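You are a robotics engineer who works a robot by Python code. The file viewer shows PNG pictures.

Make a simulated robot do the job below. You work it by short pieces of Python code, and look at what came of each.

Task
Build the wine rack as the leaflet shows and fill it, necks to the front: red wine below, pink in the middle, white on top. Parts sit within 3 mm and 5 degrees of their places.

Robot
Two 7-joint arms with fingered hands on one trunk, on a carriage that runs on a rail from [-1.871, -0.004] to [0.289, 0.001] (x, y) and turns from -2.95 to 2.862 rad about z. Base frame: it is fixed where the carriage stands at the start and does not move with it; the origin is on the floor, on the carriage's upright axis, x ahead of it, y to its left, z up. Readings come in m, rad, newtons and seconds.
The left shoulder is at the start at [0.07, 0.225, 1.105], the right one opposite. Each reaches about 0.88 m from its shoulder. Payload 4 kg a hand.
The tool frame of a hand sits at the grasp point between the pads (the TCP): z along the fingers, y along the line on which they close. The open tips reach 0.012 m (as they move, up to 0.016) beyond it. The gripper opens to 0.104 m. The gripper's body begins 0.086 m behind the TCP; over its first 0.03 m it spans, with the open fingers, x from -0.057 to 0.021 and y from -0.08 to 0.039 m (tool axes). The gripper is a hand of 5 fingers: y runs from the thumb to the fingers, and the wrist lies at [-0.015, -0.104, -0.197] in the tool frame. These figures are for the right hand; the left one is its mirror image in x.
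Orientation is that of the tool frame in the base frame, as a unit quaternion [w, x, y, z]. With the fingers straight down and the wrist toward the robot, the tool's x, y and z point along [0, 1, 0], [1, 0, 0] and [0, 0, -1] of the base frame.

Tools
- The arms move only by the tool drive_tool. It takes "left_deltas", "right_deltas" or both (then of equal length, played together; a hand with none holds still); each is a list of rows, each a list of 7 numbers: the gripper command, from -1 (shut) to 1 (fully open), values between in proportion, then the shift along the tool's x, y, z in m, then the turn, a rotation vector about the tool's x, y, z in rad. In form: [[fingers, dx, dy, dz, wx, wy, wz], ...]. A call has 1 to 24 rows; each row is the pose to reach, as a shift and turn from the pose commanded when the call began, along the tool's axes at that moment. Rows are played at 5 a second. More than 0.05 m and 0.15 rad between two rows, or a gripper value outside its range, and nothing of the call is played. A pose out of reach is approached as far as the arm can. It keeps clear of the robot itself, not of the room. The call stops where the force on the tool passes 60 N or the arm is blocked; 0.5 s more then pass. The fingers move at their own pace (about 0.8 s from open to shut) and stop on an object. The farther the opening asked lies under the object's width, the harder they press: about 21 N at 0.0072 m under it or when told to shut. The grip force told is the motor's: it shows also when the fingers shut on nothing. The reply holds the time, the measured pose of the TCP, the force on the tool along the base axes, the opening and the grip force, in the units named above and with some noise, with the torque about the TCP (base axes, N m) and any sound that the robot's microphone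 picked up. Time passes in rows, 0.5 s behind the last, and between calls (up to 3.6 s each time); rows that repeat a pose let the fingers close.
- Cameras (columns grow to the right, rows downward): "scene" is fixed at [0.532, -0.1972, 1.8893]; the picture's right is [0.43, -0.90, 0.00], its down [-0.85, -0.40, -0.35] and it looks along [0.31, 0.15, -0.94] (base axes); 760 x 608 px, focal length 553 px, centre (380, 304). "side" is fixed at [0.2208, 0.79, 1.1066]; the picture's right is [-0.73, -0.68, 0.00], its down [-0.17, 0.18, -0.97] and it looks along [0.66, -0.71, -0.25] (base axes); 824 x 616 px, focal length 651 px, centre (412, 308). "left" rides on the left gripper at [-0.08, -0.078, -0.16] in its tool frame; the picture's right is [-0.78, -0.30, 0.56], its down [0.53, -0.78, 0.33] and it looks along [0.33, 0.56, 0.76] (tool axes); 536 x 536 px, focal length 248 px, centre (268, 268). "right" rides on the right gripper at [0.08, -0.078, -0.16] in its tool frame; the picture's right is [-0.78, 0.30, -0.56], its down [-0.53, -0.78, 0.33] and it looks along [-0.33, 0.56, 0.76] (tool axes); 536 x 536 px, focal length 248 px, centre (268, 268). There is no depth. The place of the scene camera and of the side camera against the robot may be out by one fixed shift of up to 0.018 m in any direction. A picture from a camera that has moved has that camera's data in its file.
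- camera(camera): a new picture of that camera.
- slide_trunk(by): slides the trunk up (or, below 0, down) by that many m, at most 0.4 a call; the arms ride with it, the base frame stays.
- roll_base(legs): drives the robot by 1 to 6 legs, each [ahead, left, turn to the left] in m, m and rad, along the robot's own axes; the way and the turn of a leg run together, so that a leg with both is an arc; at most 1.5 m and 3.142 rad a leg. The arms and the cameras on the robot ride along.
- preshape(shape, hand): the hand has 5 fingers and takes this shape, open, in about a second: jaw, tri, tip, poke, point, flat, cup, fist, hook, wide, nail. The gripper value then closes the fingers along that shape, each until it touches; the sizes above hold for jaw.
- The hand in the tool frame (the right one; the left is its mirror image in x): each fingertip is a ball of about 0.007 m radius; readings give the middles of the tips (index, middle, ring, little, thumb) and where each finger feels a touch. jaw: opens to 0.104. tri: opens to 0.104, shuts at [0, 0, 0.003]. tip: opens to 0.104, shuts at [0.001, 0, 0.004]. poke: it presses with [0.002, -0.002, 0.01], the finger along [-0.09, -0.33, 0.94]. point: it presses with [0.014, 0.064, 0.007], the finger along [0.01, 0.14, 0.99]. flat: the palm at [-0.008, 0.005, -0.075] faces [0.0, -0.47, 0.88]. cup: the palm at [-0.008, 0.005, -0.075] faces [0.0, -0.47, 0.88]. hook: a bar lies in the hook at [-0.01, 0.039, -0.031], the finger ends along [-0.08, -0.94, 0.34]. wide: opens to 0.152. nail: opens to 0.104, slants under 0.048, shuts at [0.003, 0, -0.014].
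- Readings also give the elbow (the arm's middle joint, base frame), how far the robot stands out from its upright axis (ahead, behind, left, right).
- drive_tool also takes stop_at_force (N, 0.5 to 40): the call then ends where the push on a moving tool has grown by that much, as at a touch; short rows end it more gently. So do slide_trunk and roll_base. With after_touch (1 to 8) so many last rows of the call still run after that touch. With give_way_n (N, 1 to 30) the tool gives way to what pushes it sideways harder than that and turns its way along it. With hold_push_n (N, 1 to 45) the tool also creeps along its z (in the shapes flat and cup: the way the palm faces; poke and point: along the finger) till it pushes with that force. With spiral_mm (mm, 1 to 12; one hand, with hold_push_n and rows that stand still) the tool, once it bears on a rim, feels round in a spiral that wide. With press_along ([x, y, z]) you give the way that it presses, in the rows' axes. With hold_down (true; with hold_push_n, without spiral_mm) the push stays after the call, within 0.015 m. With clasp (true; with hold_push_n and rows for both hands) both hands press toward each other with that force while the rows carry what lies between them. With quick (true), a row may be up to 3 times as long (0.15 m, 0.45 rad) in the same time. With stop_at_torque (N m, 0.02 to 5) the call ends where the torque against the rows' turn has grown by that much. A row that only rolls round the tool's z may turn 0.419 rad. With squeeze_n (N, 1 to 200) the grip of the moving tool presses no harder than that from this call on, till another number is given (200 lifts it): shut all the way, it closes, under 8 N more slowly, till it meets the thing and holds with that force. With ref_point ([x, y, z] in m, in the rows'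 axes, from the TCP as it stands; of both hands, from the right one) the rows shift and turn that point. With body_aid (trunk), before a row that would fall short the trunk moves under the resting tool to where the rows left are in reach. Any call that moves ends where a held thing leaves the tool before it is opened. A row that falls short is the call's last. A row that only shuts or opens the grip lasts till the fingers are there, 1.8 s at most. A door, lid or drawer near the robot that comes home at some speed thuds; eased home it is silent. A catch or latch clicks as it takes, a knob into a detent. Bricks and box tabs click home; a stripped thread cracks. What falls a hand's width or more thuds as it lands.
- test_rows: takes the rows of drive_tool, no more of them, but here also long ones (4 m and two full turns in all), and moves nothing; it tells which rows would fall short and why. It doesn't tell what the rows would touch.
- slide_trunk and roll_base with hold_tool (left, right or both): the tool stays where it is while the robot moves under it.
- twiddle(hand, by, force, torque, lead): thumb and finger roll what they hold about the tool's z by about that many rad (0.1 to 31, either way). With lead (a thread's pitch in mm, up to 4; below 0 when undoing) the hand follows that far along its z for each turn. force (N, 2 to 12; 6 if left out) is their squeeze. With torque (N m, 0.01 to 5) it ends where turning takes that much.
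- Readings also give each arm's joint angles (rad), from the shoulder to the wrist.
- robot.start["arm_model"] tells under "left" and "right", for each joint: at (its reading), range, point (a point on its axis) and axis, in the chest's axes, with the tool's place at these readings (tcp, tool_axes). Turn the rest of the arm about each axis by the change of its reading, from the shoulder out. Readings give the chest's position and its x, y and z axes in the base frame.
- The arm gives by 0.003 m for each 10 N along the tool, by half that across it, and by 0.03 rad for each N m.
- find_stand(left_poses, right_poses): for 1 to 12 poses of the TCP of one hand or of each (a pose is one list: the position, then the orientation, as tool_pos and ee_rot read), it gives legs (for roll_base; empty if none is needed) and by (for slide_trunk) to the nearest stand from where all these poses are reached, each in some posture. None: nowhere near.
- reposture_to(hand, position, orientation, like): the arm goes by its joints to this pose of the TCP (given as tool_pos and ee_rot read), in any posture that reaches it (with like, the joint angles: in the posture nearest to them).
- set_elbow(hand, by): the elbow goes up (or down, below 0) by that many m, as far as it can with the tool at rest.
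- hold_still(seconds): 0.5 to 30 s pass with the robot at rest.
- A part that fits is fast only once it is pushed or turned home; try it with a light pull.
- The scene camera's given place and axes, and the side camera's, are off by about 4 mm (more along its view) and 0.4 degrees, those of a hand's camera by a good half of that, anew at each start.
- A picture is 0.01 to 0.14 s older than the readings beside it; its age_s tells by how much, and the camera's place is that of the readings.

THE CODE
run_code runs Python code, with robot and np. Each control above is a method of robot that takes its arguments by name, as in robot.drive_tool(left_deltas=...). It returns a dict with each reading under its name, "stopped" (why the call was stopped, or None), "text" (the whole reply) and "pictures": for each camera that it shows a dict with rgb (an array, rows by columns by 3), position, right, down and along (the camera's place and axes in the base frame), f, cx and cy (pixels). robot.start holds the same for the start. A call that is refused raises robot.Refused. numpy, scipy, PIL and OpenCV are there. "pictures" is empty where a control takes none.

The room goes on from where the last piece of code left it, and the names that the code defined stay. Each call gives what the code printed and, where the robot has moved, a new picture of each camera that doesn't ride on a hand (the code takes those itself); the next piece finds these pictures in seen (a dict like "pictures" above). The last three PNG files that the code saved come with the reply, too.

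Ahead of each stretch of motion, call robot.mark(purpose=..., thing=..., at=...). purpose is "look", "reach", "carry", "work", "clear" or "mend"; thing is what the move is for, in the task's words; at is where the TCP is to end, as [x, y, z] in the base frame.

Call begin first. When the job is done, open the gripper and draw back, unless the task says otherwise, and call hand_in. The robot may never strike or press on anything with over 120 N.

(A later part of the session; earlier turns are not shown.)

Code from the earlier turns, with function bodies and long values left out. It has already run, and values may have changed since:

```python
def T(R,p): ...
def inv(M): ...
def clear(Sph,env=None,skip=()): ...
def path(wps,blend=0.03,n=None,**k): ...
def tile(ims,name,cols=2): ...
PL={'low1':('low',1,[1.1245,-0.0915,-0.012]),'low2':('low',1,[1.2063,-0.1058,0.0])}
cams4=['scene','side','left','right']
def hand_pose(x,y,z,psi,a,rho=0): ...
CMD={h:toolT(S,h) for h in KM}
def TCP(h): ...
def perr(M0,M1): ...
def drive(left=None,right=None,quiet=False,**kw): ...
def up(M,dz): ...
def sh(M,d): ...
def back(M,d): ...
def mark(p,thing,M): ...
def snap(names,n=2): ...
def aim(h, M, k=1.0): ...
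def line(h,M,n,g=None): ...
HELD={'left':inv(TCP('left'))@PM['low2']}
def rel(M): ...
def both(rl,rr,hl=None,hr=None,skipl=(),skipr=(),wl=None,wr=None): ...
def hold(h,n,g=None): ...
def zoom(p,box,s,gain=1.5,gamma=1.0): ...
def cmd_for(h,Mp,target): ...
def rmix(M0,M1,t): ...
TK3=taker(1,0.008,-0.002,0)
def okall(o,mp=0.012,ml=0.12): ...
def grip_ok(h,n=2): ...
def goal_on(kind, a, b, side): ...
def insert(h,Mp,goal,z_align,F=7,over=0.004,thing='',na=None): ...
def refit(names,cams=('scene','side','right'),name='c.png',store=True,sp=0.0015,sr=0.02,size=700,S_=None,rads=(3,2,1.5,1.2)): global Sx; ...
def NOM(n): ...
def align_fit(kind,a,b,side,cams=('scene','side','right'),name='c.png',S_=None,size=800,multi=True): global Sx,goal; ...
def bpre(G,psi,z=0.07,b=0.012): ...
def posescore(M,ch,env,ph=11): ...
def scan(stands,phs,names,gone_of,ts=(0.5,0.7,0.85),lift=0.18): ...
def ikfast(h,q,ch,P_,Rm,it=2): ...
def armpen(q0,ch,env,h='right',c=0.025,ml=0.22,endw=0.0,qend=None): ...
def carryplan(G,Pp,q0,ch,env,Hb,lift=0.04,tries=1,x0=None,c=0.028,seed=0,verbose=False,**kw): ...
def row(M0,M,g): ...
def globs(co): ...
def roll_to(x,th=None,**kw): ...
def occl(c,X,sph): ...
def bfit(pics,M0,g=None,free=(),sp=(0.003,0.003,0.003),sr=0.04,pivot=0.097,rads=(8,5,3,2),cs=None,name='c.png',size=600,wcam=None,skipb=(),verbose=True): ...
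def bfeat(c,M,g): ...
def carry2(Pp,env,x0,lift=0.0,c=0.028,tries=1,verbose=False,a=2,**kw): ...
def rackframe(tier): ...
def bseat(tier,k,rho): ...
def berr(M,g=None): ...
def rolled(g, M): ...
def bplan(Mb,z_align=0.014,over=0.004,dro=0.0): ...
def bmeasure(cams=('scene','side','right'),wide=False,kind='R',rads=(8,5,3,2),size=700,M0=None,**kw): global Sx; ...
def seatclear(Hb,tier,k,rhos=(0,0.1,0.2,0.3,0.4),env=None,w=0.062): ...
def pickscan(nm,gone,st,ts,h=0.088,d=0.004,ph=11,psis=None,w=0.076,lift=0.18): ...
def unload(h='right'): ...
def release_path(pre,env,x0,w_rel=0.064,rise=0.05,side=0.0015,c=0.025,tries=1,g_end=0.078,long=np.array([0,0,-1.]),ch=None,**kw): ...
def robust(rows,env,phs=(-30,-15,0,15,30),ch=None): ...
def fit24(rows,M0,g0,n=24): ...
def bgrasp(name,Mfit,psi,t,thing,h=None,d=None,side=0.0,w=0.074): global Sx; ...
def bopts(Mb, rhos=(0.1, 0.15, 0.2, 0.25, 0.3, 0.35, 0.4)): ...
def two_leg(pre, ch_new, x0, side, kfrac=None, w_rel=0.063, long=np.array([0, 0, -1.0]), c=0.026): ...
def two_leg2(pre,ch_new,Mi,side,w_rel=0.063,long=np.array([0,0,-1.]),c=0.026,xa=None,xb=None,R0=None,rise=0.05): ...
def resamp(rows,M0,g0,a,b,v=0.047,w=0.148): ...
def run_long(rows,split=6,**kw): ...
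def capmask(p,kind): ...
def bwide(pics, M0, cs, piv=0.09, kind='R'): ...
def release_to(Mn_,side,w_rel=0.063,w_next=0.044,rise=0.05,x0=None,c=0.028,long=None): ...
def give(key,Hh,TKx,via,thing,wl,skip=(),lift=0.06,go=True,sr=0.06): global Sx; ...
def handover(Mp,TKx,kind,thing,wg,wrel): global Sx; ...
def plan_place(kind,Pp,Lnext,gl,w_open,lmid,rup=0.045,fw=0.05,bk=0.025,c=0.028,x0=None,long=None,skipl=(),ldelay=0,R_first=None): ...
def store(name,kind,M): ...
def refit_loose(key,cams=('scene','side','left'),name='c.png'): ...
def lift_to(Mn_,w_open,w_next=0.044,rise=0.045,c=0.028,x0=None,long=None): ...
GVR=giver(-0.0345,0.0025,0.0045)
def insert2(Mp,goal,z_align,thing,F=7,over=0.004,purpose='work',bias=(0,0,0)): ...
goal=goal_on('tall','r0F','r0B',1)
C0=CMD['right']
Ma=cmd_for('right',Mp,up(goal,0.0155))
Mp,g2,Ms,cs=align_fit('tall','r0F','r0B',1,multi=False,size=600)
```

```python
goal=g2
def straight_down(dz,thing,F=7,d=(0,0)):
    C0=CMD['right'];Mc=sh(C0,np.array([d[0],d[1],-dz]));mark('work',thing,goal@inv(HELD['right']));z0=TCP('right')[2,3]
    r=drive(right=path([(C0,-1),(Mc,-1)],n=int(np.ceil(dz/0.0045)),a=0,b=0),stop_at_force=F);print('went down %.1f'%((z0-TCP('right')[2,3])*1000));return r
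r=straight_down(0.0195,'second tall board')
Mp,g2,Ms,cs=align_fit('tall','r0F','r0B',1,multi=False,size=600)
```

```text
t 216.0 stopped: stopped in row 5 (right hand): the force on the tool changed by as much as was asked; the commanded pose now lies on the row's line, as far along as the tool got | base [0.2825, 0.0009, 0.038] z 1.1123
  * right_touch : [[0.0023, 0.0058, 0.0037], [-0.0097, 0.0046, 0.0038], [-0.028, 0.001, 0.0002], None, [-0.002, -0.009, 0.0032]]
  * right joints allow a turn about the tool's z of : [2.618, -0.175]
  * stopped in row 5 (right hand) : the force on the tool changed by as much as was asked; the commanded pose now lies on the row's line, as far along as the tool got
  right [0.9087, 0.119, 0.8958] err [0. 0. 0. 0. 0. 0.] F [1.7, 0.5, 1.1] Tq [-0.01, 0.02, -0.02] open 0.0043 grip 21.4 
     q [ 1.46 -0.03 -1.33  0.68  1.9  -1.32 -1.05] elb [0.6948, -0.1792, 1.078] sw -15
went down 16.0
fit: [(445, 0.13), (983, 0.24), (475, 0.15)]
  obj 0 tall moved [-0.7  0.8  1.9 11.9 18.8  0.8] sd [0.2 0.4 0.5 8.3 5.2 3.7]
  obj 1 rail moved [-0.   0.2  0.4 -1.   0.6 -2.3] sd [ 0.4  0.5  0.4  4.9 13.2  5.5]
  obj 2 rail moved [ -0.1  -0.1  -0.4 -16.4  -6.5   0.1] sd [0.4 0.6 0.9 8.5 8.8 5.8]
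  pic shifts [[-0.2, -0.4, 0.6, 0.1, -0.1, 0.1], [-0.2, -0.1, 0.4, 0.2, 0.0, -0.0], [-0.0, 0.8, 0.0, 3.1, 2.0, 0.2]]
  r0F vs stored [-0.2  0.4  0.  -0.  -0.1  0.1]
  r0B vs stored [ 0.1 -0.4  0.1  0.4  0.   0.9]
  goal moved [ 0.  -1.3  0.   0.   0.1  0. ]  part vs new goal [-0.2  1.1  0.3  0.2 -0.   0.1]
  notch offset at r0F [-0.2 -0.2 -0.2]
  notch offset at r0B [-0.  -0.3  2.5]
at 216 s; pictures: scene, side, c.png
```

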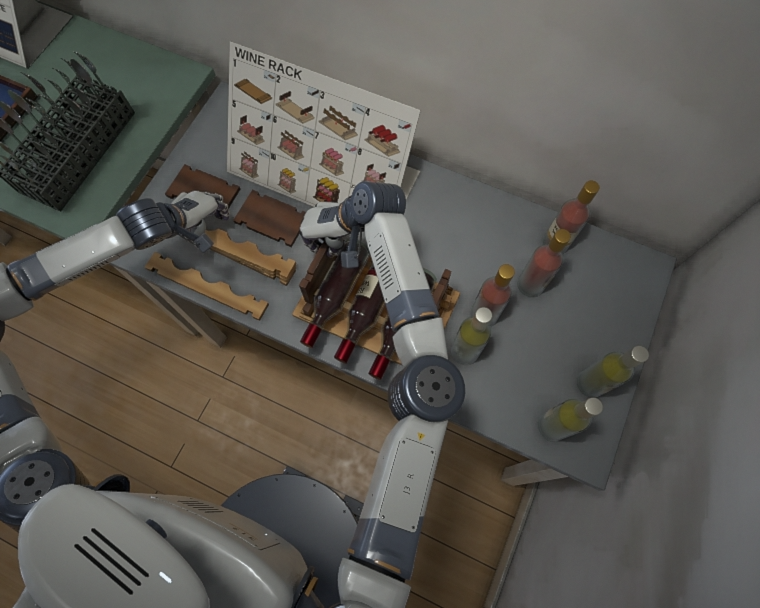

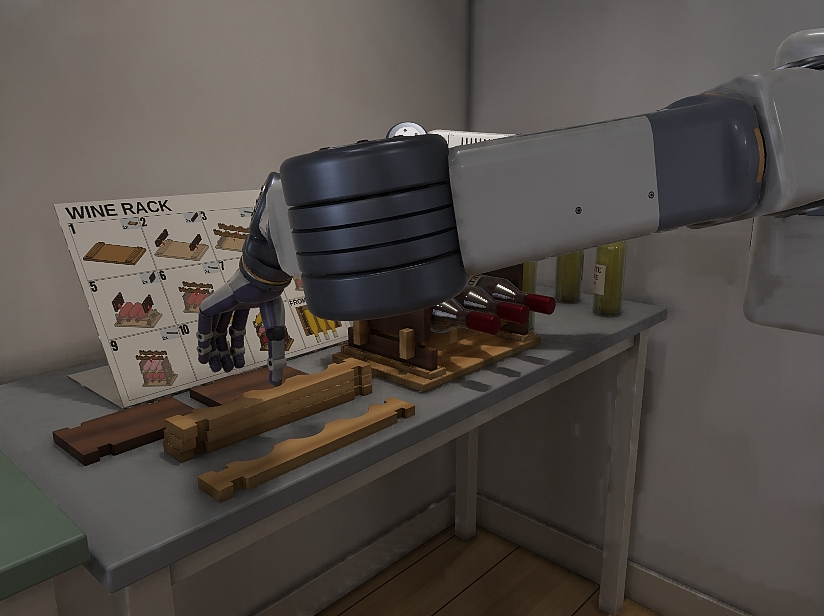

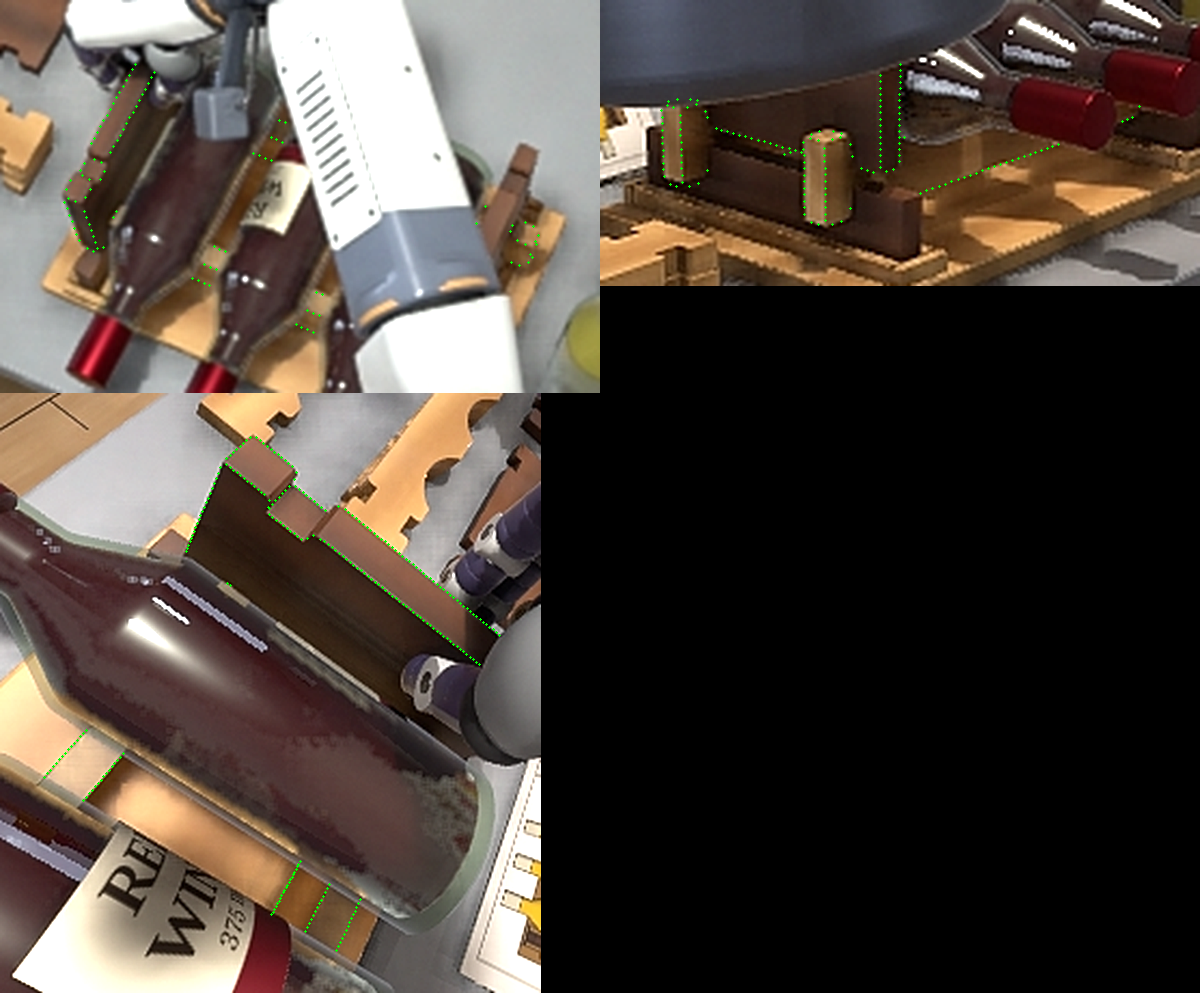

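```python
store('t0L','tall',Mp);print(rel(inv(NOM('t0L'))@Mp));Mn=refit_loose('r2_3')
Gr=Mn@GVR;Gc=aim('left',sh(Gr,np.array([0.0008,0,0])),0.7)
H3=hand_pose(0.84,0.17,1.0,0,1.5,0);Tw=back(H3@TK3,0.062);rr=lift_to(Tw,0.036)
rl=hold('left',3)+line('left',Gc,4)+[(Gc,-1.0)]*6
o=both(rl,rr,skipl=('r2_3','r2_2','table'),wl=0.068);print(okall(o),[int(clear(a[1])[0]*1000) for a in o[1]])
```

```text
[-0.7  1.  -0.2  0.2 -0.   0.1]
fit: [(449, 0.13), (1043, 0.22), (967, 0.22)]
  obj 0 rail moved [-0.2  0.   0.4  1.6  4.2  1.7] sd [0.1 0.1 0.1 1.2 4.5 1. ]
  pic shifts [[-0.2, -0.4, 0.6, 0.1, -0.1, 0.1], [-0.4, -0.0, 0.6, 0.3, 0.0, -0.0], [-0.2, -0.5, 0.8, 3.8, -3.3, 3.0]]
r2_3 moved [-0.  -0.2  0.4 -0.2  0.1  0.1]
open clear (0.005647393139621471, 'R3', 40) (0.009753428195742053, 't0L', 40)
opt cost 0.769 minclear 0.036 [ 0.006  0.018  0.017  0.008  0.008  0.004  0.007 -0.014 -0.028  0.022  0.007]
left n 18 err 0.0000 lim 0.79 | hand 0.018 tB_1 s0 r6 | arm 0.189 r1_1 s9 r6 | q [ 1.18  1.1  -1.4   1.67  0.97 -0.88  0.73] elb [0.49 0.53 1.05]
right n 18 err 0.0000 lim 0.31 | hand 0.006 R3 s40 r0 | arm 0.101 W1 s6 r0 | q [ 2.02 -0.09 -1.7   1.25  1.49 -1.44  1.38] elb [ 0.66 -0.16  1.26]
pair [0.15, 0.15, 0.15, 0.143, 0.134, 0.127, 0.123, 0.122, 0.122, 0.121, 0.121, 0.121, 0.122, 0.124, 0.127, 0.125, 0.124, 0.124]
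test: ['every row is in reach']
True [5, 5, 5, 9, 20, 33, 45, 58, 70, 80, 89, 97, 106, 113, 121, 128, 133, 135]
at 216 s; pictures: scene, side, c.png
```

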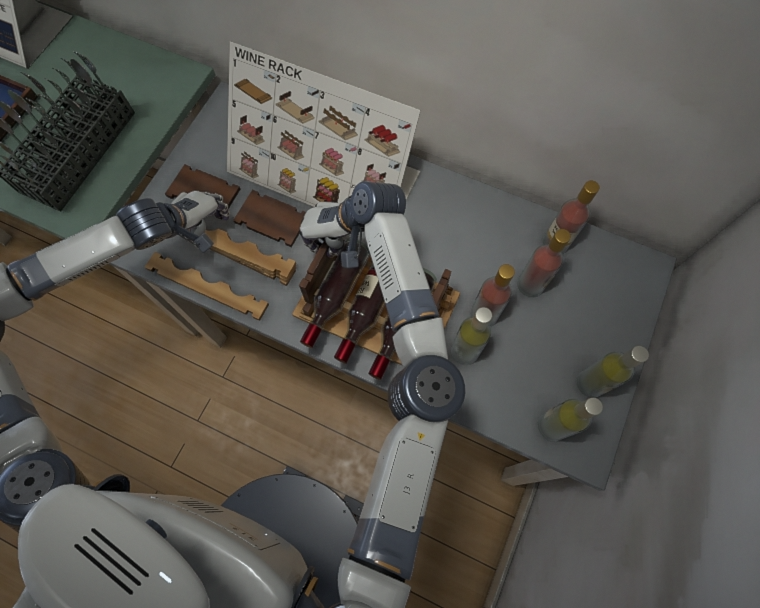

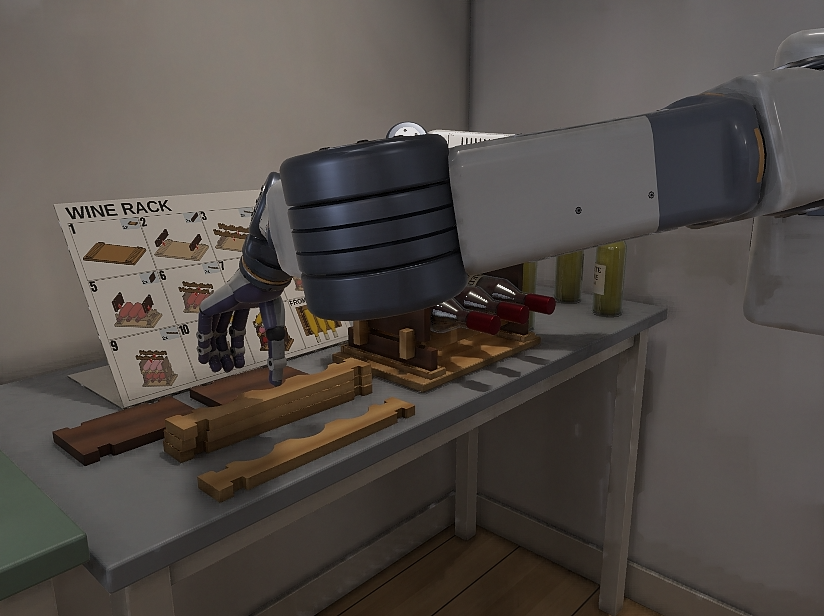

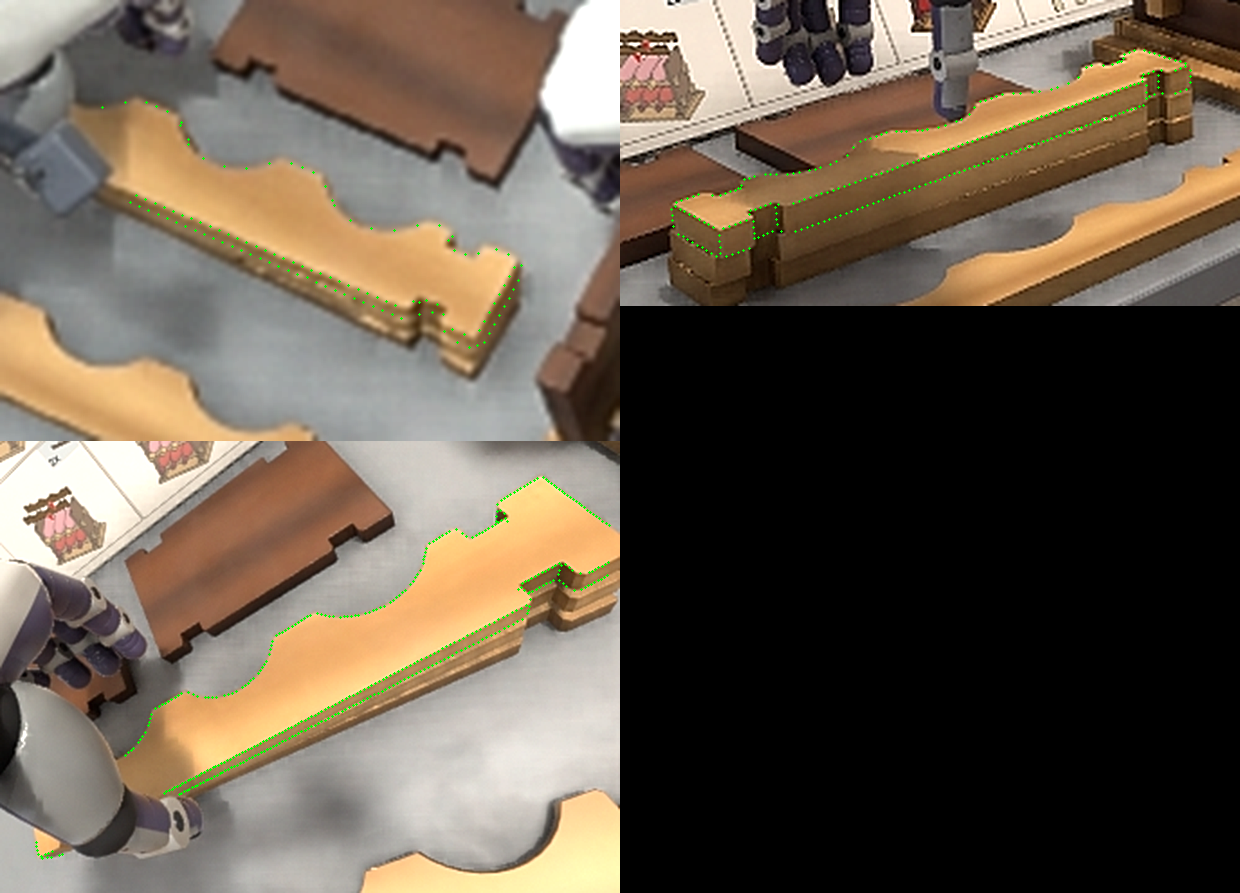

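```python
mark('reach','rear rail of the middle tier',Gr)
r=drive(left=rl,right=rr);HELD.pop('right',None);print(grip_ok('left'),np.round(perr(Gr,TCP('left')),1))
Ms,cs=refit(('t0R','t0L'),name='d.png',size=500)
assert grip_ok('left')
Mp=give('r2_3',H3,TK3,[0.86,0.34,0.95,0.45],'rear rail of the middle tier',0.034,skip=('r2_2',),sr=0.05)
```

```text
t 220.7 stopped: None | base [0.2825, 0.0009, 0.038] z 1.1102
  * left_touch : [[-0.0053, 0.0185, 0.004], [0.0101, 0.019, 0.0031], None, None, [0.001, -0.023, 0.0027]]
  * left joints allow a turn about the tool's z of : [2.269, -3.142]
  * right joints allow a turn about the tool's z of : [0.524, -2.094]
  left [0.8771, 0.3721, 0.7976] err [-2.7 -0.1  2.   7.5  2.   3.7] F [-0.3, 0.3, -0.1] Tq [0.02, -0.05, 0.0] open 0.0344 grip 14.6 
     q [ 1.18  1.11 -1.39  1.68  0.96 -0.9   0.73] elb [0.4908, 0.5287, 1.0491] sw -0
  right [0.842, 0.1638, 1.0601] err [-2.2  1.8  0.3 -2.6 -5.8  5.8] F [0.9, 1.4, -0.2] Tq [0.0, -0.01, -0.03] open 0.0423 grip 0.1 
     q [ 1.97 -0.09 -1.63  1.25  1.41 -1.49  1.37] elb [0.6685, -0.1608, 1.2452] sw 18
True [ 0.4 -0.6  0.2  2.6  2.9  1.5]
fit: [(281, 0.15), (859, 0.26), (729, 0.19)]
  obj 0 tall moved [ 0.  -0.   0.1  1.5 -4.  -0.5] sd [ 0.4  0.4  0.8  7.3 11.   6.7]
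  obj 1 tall moved [-0.3  0.1  0.3 -0.   0.8  2. ] sd [0.4 0.3 0.6 4.3 7.1 4.2]
  pic shifts [[-0.3, -0.3, 0.6, 0.0, -0.0, -0.0], [-0.2, 0.1, 0.6, 0.5, -0.0, -0.2], [0.0, -0.2, -0.1, -0.1, -1.1, 1.5]]
t0R vs stored [ 0.   0.1  0.   0.1 -0.   0.2] vs nominal [-0.   1.4 -0.5  0.1 -0.2  0.5]
t0L vs stored [-0.3  0.3 -0.1 -0.   0.1 -0. ] vs nominal [-0.9  1.3 -0.3  0.2  0.1  0.1]
left n 15 err 0.0000 lim 0.24 | hand 0.021 r2_1 s70 r0 | arm 0.166 table s9 r14 | q [ 0.74  0.96 -1.31  2.17 -1.27 -1.27  1.89] elb [0.48 0.5  0.96]
right n 15 err 0.0000 lim 0.31 | hand 0.135 t0L s10 r0 | arm 0.241 W1 s4 r0 | q [ 1.97 -0.09 -1.63  1.24  1.42 -1.5   1.37] elb [ 0.67 -0.16  1.24]
pair [0.118, 0.108, 0.098, 0.098, 0.103, 0.111, 0.099, 0.082, 0.071, 0.062, 0.054, 0.046, 0.04, 0.027, 0.02]
test: ['every row is in reach']
[0.238 0.217 0.186 0.161 0.14  0.119 0.099 0.083 0.072 0.062 0.054 0.046 0.039 0.036 0.035]
env [0.021 0.043 0.051 0.054 0.052 0.046 0.041 0.035 0.028 0.032 0.04  0.047 0.056 0.061 0.064]
t 224.2 stopped: None | base [0.2826, 0.0009, 0.038] z 1.1102
  * left_touch : [[-0.0042, 0.0175, 0.0029], [0.0107, 0.0192, 0.0041], [0.0243, 0.0126, 0.0015], None, [0.0, -0.022, 0.0029]]
  * left joints allow a turn about the tool's z of : [4.712, -2.967]
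  left [0.8318, 0.2034, 1.0054] err [-3.7 -0.4  1.6  6.2  2.3  5.7] F [-0.2, -0.2, -0.8] Tq [0.03, 0.01, 0.0] open 0.0322 grip 21.5 
     q [ 0.74  0.96 -1.31  2.17 -1.27 -1.27  1.87] elb [0.4824, 0.5001, 0.9601] sw -11
multi [   3.2    2.9   -1.   -81.9 -296.   129. ] [0.45 0.37 0.36 0.33 0.29 0.28 0.26 0.25 0.19]
fit: [(15, 0.62), (45, 0.57), (220, 0.1), (51, 0.49)]
  moved [ -1.2   0.4  -1.2   0.2 -46.4  11.6] sd [0.6 0.7 0.7 2.5 7.1 2.7]
  change in part frame [-4.   3.1 -6.7 19.6  7.7  5.4]
at 224 s; pictures: scene, side, d.png, c.png
```

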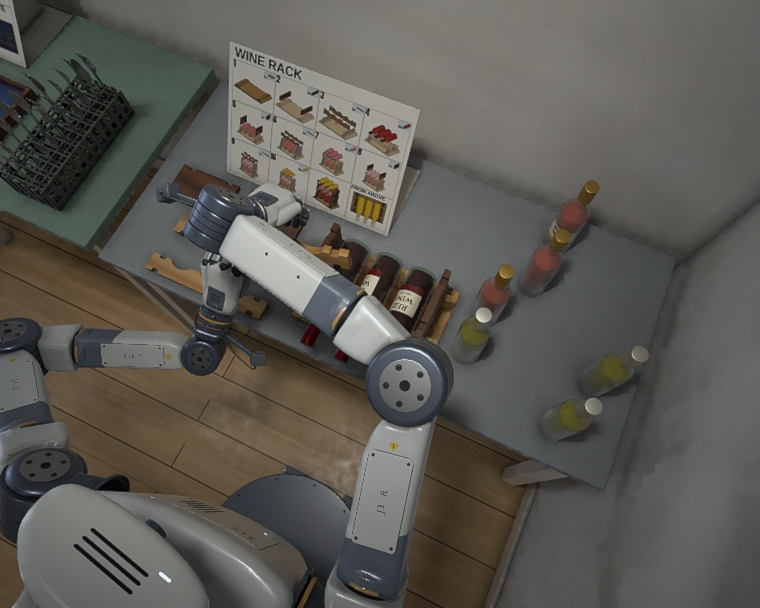

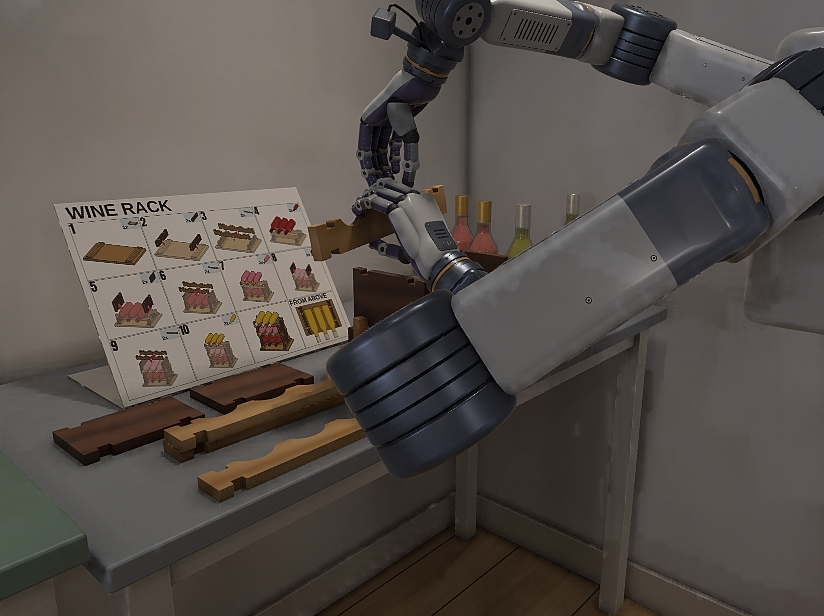

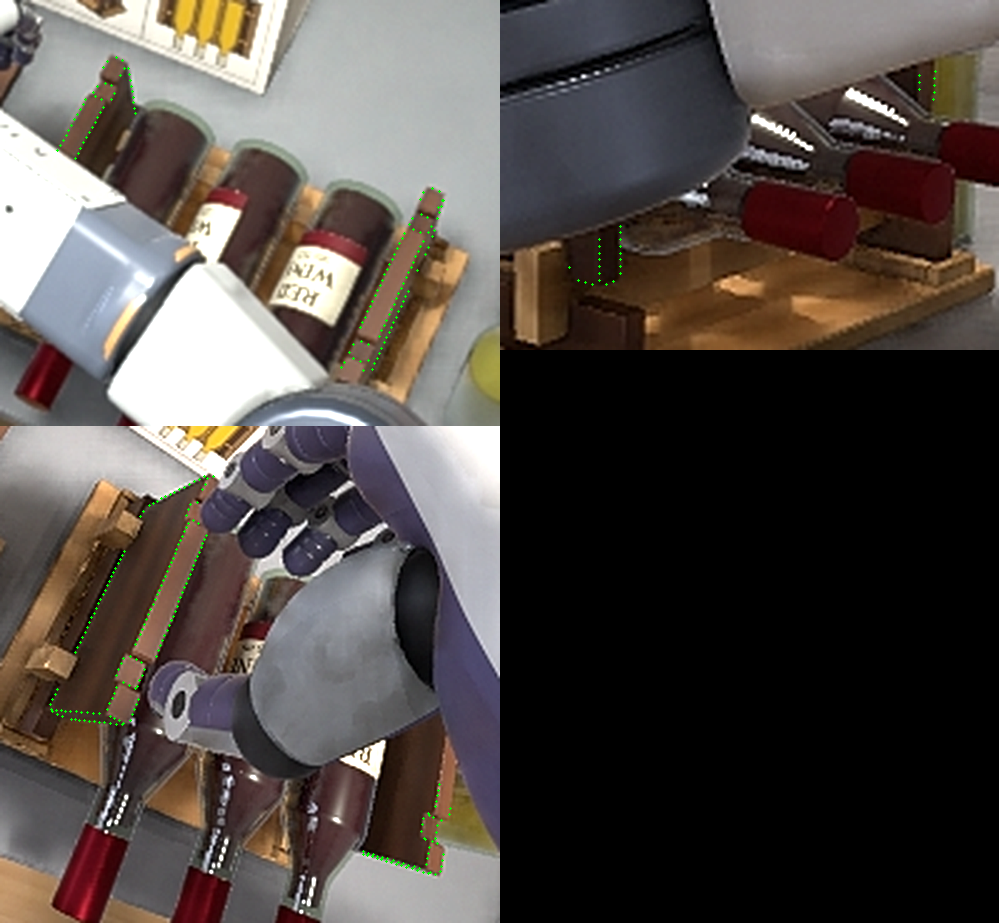

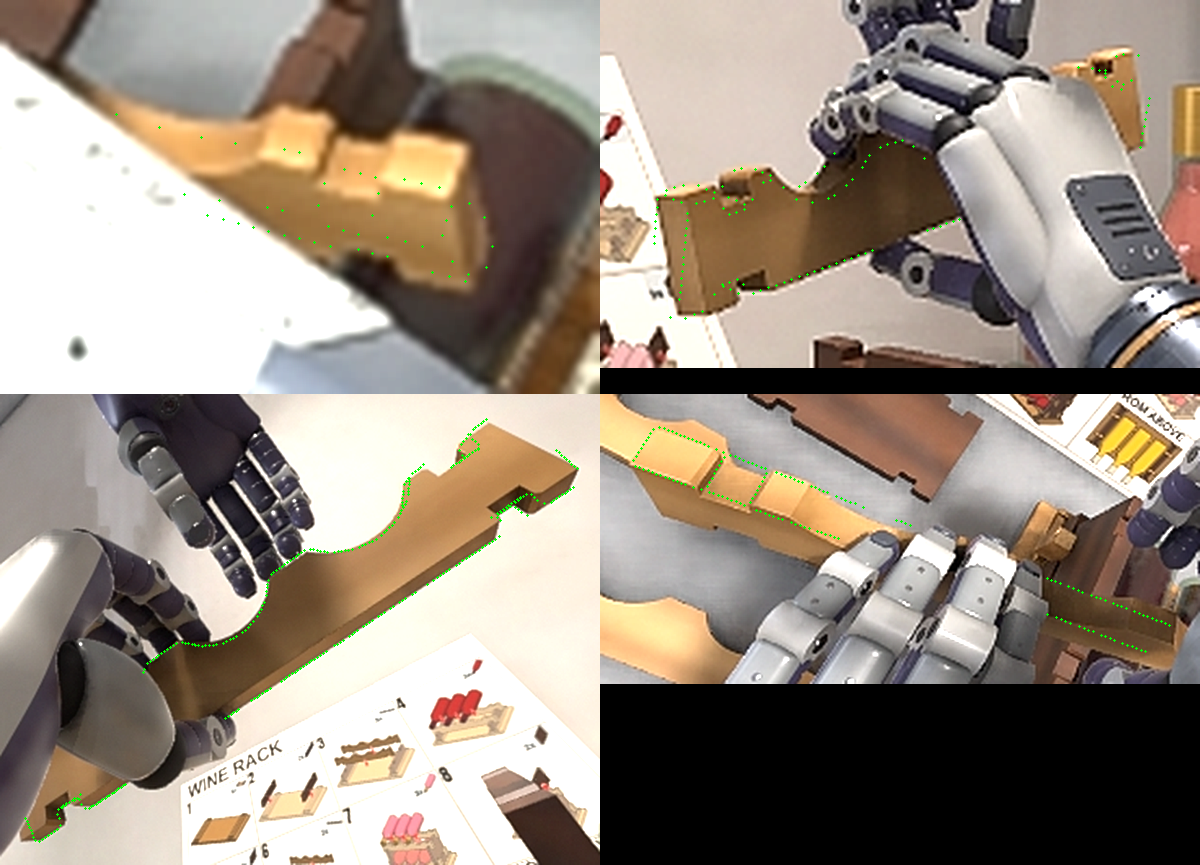

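```python
import inspect, linecache
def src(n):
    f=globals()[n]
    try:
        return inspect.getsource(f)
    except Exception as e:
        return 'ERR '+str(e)
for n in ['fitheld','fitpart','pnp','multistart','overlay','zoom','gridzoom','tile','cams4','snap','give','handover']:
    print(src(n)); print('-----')
```

```text
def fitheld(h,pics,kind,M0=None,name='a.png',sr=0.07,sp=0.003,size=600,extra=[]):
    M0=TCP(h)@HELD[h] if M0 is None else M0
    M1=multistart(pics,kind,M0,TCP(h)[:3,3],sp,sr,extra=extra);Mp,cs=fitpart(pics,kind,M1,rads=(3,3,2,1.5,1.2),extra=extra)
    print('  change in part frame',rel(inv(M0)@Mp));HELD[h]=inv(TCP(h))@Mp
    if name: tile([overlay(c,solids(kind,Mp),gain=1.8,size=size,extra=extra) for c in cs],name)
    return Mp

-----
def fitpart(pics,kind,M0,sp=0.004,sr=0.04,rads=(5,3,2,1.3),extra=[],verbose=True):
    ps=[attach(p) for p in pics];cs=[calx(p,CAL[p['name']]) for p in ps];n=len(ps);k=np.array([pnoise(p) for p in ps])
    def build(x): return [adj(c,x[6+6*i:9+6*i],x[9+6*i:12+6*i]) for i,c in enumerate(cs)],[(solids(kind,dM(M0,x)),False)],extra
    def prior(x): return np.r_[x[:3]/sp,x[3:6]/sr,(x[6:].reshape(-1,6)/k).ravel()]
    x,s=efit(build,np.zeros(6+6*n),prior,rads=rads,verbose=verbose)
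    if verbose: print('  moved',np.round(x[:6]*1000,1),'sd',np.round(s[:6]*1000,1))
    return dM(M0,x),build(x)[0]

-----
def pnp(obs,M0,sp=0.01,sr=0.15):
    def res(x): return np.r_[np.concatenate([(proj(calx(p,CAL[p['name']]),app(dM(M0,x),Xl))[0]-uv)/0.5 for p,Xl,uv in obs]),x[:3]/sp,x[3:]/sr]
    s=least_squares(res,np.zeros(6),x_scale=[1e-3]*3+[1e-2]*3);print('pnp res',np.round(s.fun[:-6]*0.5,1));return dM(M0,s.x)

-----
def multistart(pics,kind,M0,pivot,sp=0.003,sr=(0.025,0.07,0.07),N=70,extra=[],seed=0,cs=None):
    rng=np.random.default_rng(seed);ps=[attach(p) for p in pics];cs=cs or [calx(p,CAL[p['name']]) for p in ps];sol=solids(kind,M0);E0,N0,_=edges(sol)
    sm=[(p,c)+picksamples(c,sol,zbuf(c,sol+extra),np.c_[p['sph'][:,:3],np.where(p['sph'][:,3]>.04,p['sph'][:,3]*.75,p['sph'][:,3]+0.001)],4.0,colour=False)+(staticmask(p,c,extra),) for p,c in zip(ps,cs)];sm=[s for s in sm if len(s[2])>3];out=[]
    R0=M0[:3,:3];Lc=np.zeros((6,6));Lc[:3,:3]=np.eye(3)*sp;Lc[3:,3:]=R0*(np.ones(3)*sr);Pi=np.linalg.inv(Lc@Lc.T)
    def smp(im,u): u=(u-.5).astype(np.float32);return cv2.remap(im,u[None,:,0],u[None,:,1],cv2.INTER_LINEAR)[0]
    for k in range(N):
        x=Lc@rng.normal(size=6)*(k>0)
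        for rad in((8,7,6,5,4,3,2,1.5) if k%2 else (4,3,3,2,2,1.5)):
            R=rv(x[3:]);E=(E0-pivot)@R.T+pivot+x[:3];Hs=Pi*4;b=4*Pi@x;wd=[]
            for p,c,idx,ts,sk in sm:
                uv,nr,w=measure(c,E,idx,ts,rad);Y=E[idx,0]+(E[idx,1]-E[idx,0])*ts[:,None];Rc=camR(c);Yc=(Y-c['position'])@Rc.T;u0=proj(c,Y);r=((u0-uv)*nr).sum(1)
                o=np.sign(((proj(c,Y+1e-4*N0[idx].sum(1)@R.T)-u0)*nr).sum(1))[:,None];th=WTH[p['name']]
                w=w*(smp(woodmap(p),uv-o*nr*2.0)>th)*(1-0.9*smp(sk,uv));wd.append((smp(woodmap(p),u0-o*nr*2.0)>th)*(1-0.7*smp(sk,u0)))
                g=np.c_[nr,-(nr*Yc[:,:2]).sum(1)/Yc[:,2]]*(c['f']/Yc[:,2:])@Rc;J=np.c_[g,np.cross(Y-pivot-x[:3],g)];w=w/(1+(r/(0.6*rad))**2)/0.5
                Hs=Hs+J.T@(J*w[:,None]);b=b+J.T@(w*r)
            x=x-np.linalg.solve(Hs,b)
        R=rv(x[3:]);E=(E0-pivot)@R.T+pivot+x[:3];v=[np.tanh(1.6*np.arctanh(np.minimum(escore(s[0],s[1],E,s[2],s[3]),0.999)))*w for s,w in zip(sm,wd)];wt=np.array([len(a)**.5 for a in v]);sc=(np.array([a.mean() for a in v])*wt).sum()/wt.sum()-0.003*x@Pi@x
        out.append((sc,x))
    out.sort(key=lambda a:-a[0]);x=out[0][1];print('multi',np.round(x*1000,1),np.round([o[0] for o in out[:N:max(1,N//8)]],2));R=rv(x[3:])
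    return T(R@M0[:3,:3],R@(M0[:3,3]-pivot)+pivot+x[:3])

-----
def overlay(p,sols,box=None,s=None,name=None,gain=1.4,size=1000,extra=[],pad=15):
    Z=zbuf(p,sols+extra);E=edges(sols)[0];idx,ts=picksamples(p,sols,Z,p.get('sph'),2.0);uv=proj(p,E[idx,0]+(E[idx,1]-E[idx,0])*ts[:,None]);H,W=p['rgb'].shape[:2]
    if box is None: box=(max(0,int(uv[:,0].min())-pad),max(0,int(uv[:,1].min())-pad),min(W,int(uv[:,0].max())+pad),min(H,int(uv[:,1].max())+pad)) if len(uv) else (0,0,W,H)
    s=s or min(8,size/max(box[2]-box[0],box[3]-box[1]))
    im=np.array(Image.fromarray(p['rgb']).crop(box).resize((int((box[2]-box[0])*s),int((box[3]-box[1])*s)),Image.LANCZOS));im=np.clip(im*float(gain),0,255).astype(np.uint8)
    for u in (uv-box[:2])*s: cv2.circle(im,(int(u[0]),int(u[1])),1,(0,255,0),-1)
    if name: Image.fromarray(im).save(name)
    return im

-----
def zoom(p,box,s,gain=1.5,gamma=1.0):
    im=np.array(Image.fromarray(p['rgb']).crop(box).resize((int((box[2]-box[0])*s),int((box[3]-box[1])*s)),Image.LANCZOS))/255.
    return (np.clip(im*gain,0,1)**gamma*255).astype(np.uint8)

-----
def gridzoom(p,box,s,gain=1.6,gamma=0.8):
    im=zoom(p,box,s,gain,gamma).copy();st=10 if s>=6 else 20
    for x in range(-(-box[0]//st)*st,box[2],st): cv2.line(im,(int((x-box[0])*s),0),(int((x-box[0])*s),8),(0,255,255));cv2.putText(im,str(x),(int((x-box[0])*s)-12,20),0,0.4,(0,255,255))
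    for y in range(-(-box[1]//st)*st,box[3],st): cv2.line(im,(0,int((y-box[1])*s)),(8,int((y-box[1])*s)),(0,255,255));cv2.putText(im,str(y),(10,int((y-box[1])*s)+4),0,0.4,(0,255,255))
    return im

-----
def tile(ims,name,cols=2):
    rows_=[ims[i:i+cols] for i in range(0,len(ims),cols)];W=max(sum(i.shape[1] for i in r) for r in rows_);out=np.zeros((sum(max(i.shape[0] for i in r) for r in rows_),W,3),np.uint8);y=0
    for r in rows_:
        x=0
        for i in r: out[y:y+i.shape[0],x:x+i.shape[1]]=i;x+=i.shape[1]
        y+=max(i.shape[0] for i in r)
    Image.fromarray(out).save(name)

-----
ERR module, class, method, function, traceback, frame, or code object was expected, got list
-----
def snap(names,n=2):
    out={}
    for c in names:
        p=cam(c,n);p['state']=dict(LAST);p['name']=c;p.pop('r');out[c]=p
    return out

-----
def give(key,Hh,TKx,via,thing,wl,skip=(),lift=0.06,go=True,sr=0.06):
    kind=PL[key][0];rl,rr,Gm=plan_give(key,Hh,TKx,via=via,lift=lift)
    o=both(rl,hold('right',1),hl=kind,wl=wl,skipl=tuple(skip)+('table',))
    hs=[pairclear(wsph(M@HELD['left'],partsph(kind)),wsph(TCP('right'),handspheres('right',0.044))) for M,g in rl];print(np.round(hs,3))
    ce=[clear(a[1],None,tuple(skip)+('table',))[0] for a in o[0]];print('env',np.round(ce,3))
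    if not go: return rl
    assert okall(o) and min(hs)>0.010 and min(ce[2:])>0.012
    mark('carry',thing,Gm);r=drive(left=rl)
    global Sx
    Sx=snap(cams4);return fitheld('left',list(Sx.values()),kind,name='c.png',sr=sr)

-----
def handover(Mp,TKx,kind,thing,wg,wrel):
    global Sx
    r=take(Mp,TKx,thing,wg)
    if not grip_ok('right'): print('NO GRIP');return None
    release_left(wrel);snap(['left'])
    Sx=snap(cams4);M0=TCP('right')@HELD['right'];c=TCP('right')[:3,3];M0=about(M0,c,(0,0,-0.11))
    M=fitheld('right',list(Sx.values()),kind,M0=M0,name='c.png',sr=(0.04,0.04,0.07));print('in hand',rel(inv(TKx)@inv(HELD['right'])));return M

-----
at 224 s; pictures: none, as the robot has not moved
```

```python
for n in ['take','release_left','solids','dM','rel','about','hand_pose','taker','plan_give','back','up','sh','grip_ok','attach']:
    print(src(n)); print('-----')
print(cams4, PL.keys(), np.round(GVR,4), np.round(TK3,4), np.round(H3,3))
Sx=snap(cams4)
tile([zoom(Sx['left'],(0,0,536,536),1.6),zoom(Sx['right'],(0,0,536,536),1.6)],'a.png')
tile([zoom(Sx['scene'],(0,0,760,608),1.2),zoom(Sx['side'],(0,0,824,616),1.2)],'b.png')
```

```text
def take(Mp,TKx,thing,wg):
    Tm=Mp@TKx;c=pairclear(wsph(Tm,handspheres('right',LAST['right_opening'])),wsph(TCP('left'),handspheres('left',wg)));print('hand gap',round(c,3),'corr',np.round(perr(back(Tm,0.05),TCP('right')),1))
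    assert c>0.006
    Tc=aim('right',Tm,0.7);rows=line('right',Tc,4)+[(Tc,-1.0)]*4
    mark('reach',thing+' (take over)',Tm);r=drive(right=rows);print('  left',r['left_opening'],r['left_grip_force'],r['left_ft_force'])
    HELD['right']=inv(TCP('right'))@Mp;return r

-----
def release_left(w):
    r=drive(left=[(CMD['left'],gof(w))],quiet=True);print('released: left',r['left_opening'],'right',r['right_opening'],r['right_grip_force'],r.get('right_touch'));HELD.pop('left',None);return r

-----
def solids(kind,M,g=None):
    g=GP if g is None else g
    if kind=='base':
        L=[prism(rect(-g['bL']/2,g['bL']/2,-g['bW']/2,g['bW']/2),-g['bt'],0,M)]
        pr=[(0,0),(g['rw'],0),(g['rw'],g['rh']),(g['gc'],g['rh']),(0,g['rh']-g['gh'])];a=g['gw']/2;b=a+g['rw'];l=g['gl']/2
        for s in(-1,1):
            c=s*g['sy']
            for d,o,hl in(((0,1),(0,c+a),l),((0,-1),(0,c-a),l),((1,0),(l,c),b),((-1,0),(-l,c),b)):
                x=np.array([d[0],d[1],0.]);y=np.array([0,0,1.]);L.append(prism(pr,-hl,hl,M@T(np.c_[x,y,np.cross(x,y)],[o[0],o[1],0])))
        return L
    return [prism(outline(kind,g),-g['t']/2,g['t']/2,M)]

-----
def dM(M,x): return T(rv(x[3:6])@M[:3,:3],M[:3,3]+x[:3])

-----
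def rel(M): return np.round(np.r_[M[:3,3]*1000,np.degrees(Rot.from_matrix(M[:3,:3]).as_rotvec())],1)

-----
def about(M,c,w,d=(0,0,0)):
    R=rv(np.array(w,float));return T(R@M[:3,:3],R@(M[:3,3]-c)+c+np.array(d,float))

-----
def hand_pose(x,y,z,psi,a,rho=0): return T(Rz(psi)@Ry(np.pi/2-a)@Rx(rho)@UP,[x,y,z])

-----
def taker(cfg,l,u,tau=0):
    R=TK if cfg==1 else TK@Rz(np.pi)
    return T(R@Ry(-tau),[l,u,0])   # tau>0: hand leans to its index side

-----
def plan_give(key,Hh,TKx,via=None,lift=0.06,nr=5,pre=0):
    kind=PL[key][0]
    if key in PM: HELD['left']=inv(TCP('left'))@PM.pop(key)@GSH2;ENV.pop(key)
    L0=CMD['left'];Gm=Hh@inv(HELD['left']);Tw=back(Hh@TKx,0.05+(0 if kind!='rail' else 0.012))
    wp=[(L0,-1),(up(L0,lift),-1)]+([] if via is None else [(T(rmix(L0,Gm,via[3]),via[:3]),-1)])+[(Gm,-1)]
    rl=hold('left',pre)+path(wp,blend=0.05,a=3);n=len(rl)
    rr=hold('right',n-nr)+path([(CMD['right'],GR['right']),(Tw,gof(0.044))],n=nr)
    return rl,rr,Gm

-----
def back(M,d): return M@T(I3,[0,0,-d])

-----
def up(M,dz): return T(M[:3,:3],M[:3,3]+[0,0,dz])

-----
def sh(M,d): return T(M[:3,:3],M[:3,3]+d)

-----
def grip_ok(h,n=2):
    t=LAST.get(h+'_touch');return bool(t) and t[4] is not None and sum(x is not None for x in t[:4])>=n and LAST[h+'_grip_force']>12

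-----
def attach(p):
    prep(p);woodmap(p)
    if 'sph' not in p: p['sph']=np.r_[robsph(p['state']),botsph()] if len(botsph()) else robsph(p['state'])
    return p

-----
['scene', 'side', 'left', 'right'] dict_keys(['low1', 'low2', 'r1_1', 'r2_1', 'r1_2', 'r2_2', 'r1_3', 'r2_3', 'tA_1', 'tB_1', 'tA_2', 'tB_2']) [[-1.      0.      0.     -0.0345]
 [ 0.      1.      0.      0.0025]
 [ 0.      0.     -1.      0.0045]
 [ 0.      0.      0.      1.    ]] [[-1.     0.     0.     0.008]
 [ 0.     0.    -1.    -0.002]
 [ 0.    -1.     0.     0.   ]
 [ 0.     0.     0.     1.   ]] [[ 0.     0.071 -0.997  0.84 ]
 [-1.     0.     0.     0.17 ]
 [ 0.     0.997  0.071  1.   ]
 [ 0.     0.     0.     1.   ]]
at 224 s; pictures: a.png, b.png
```

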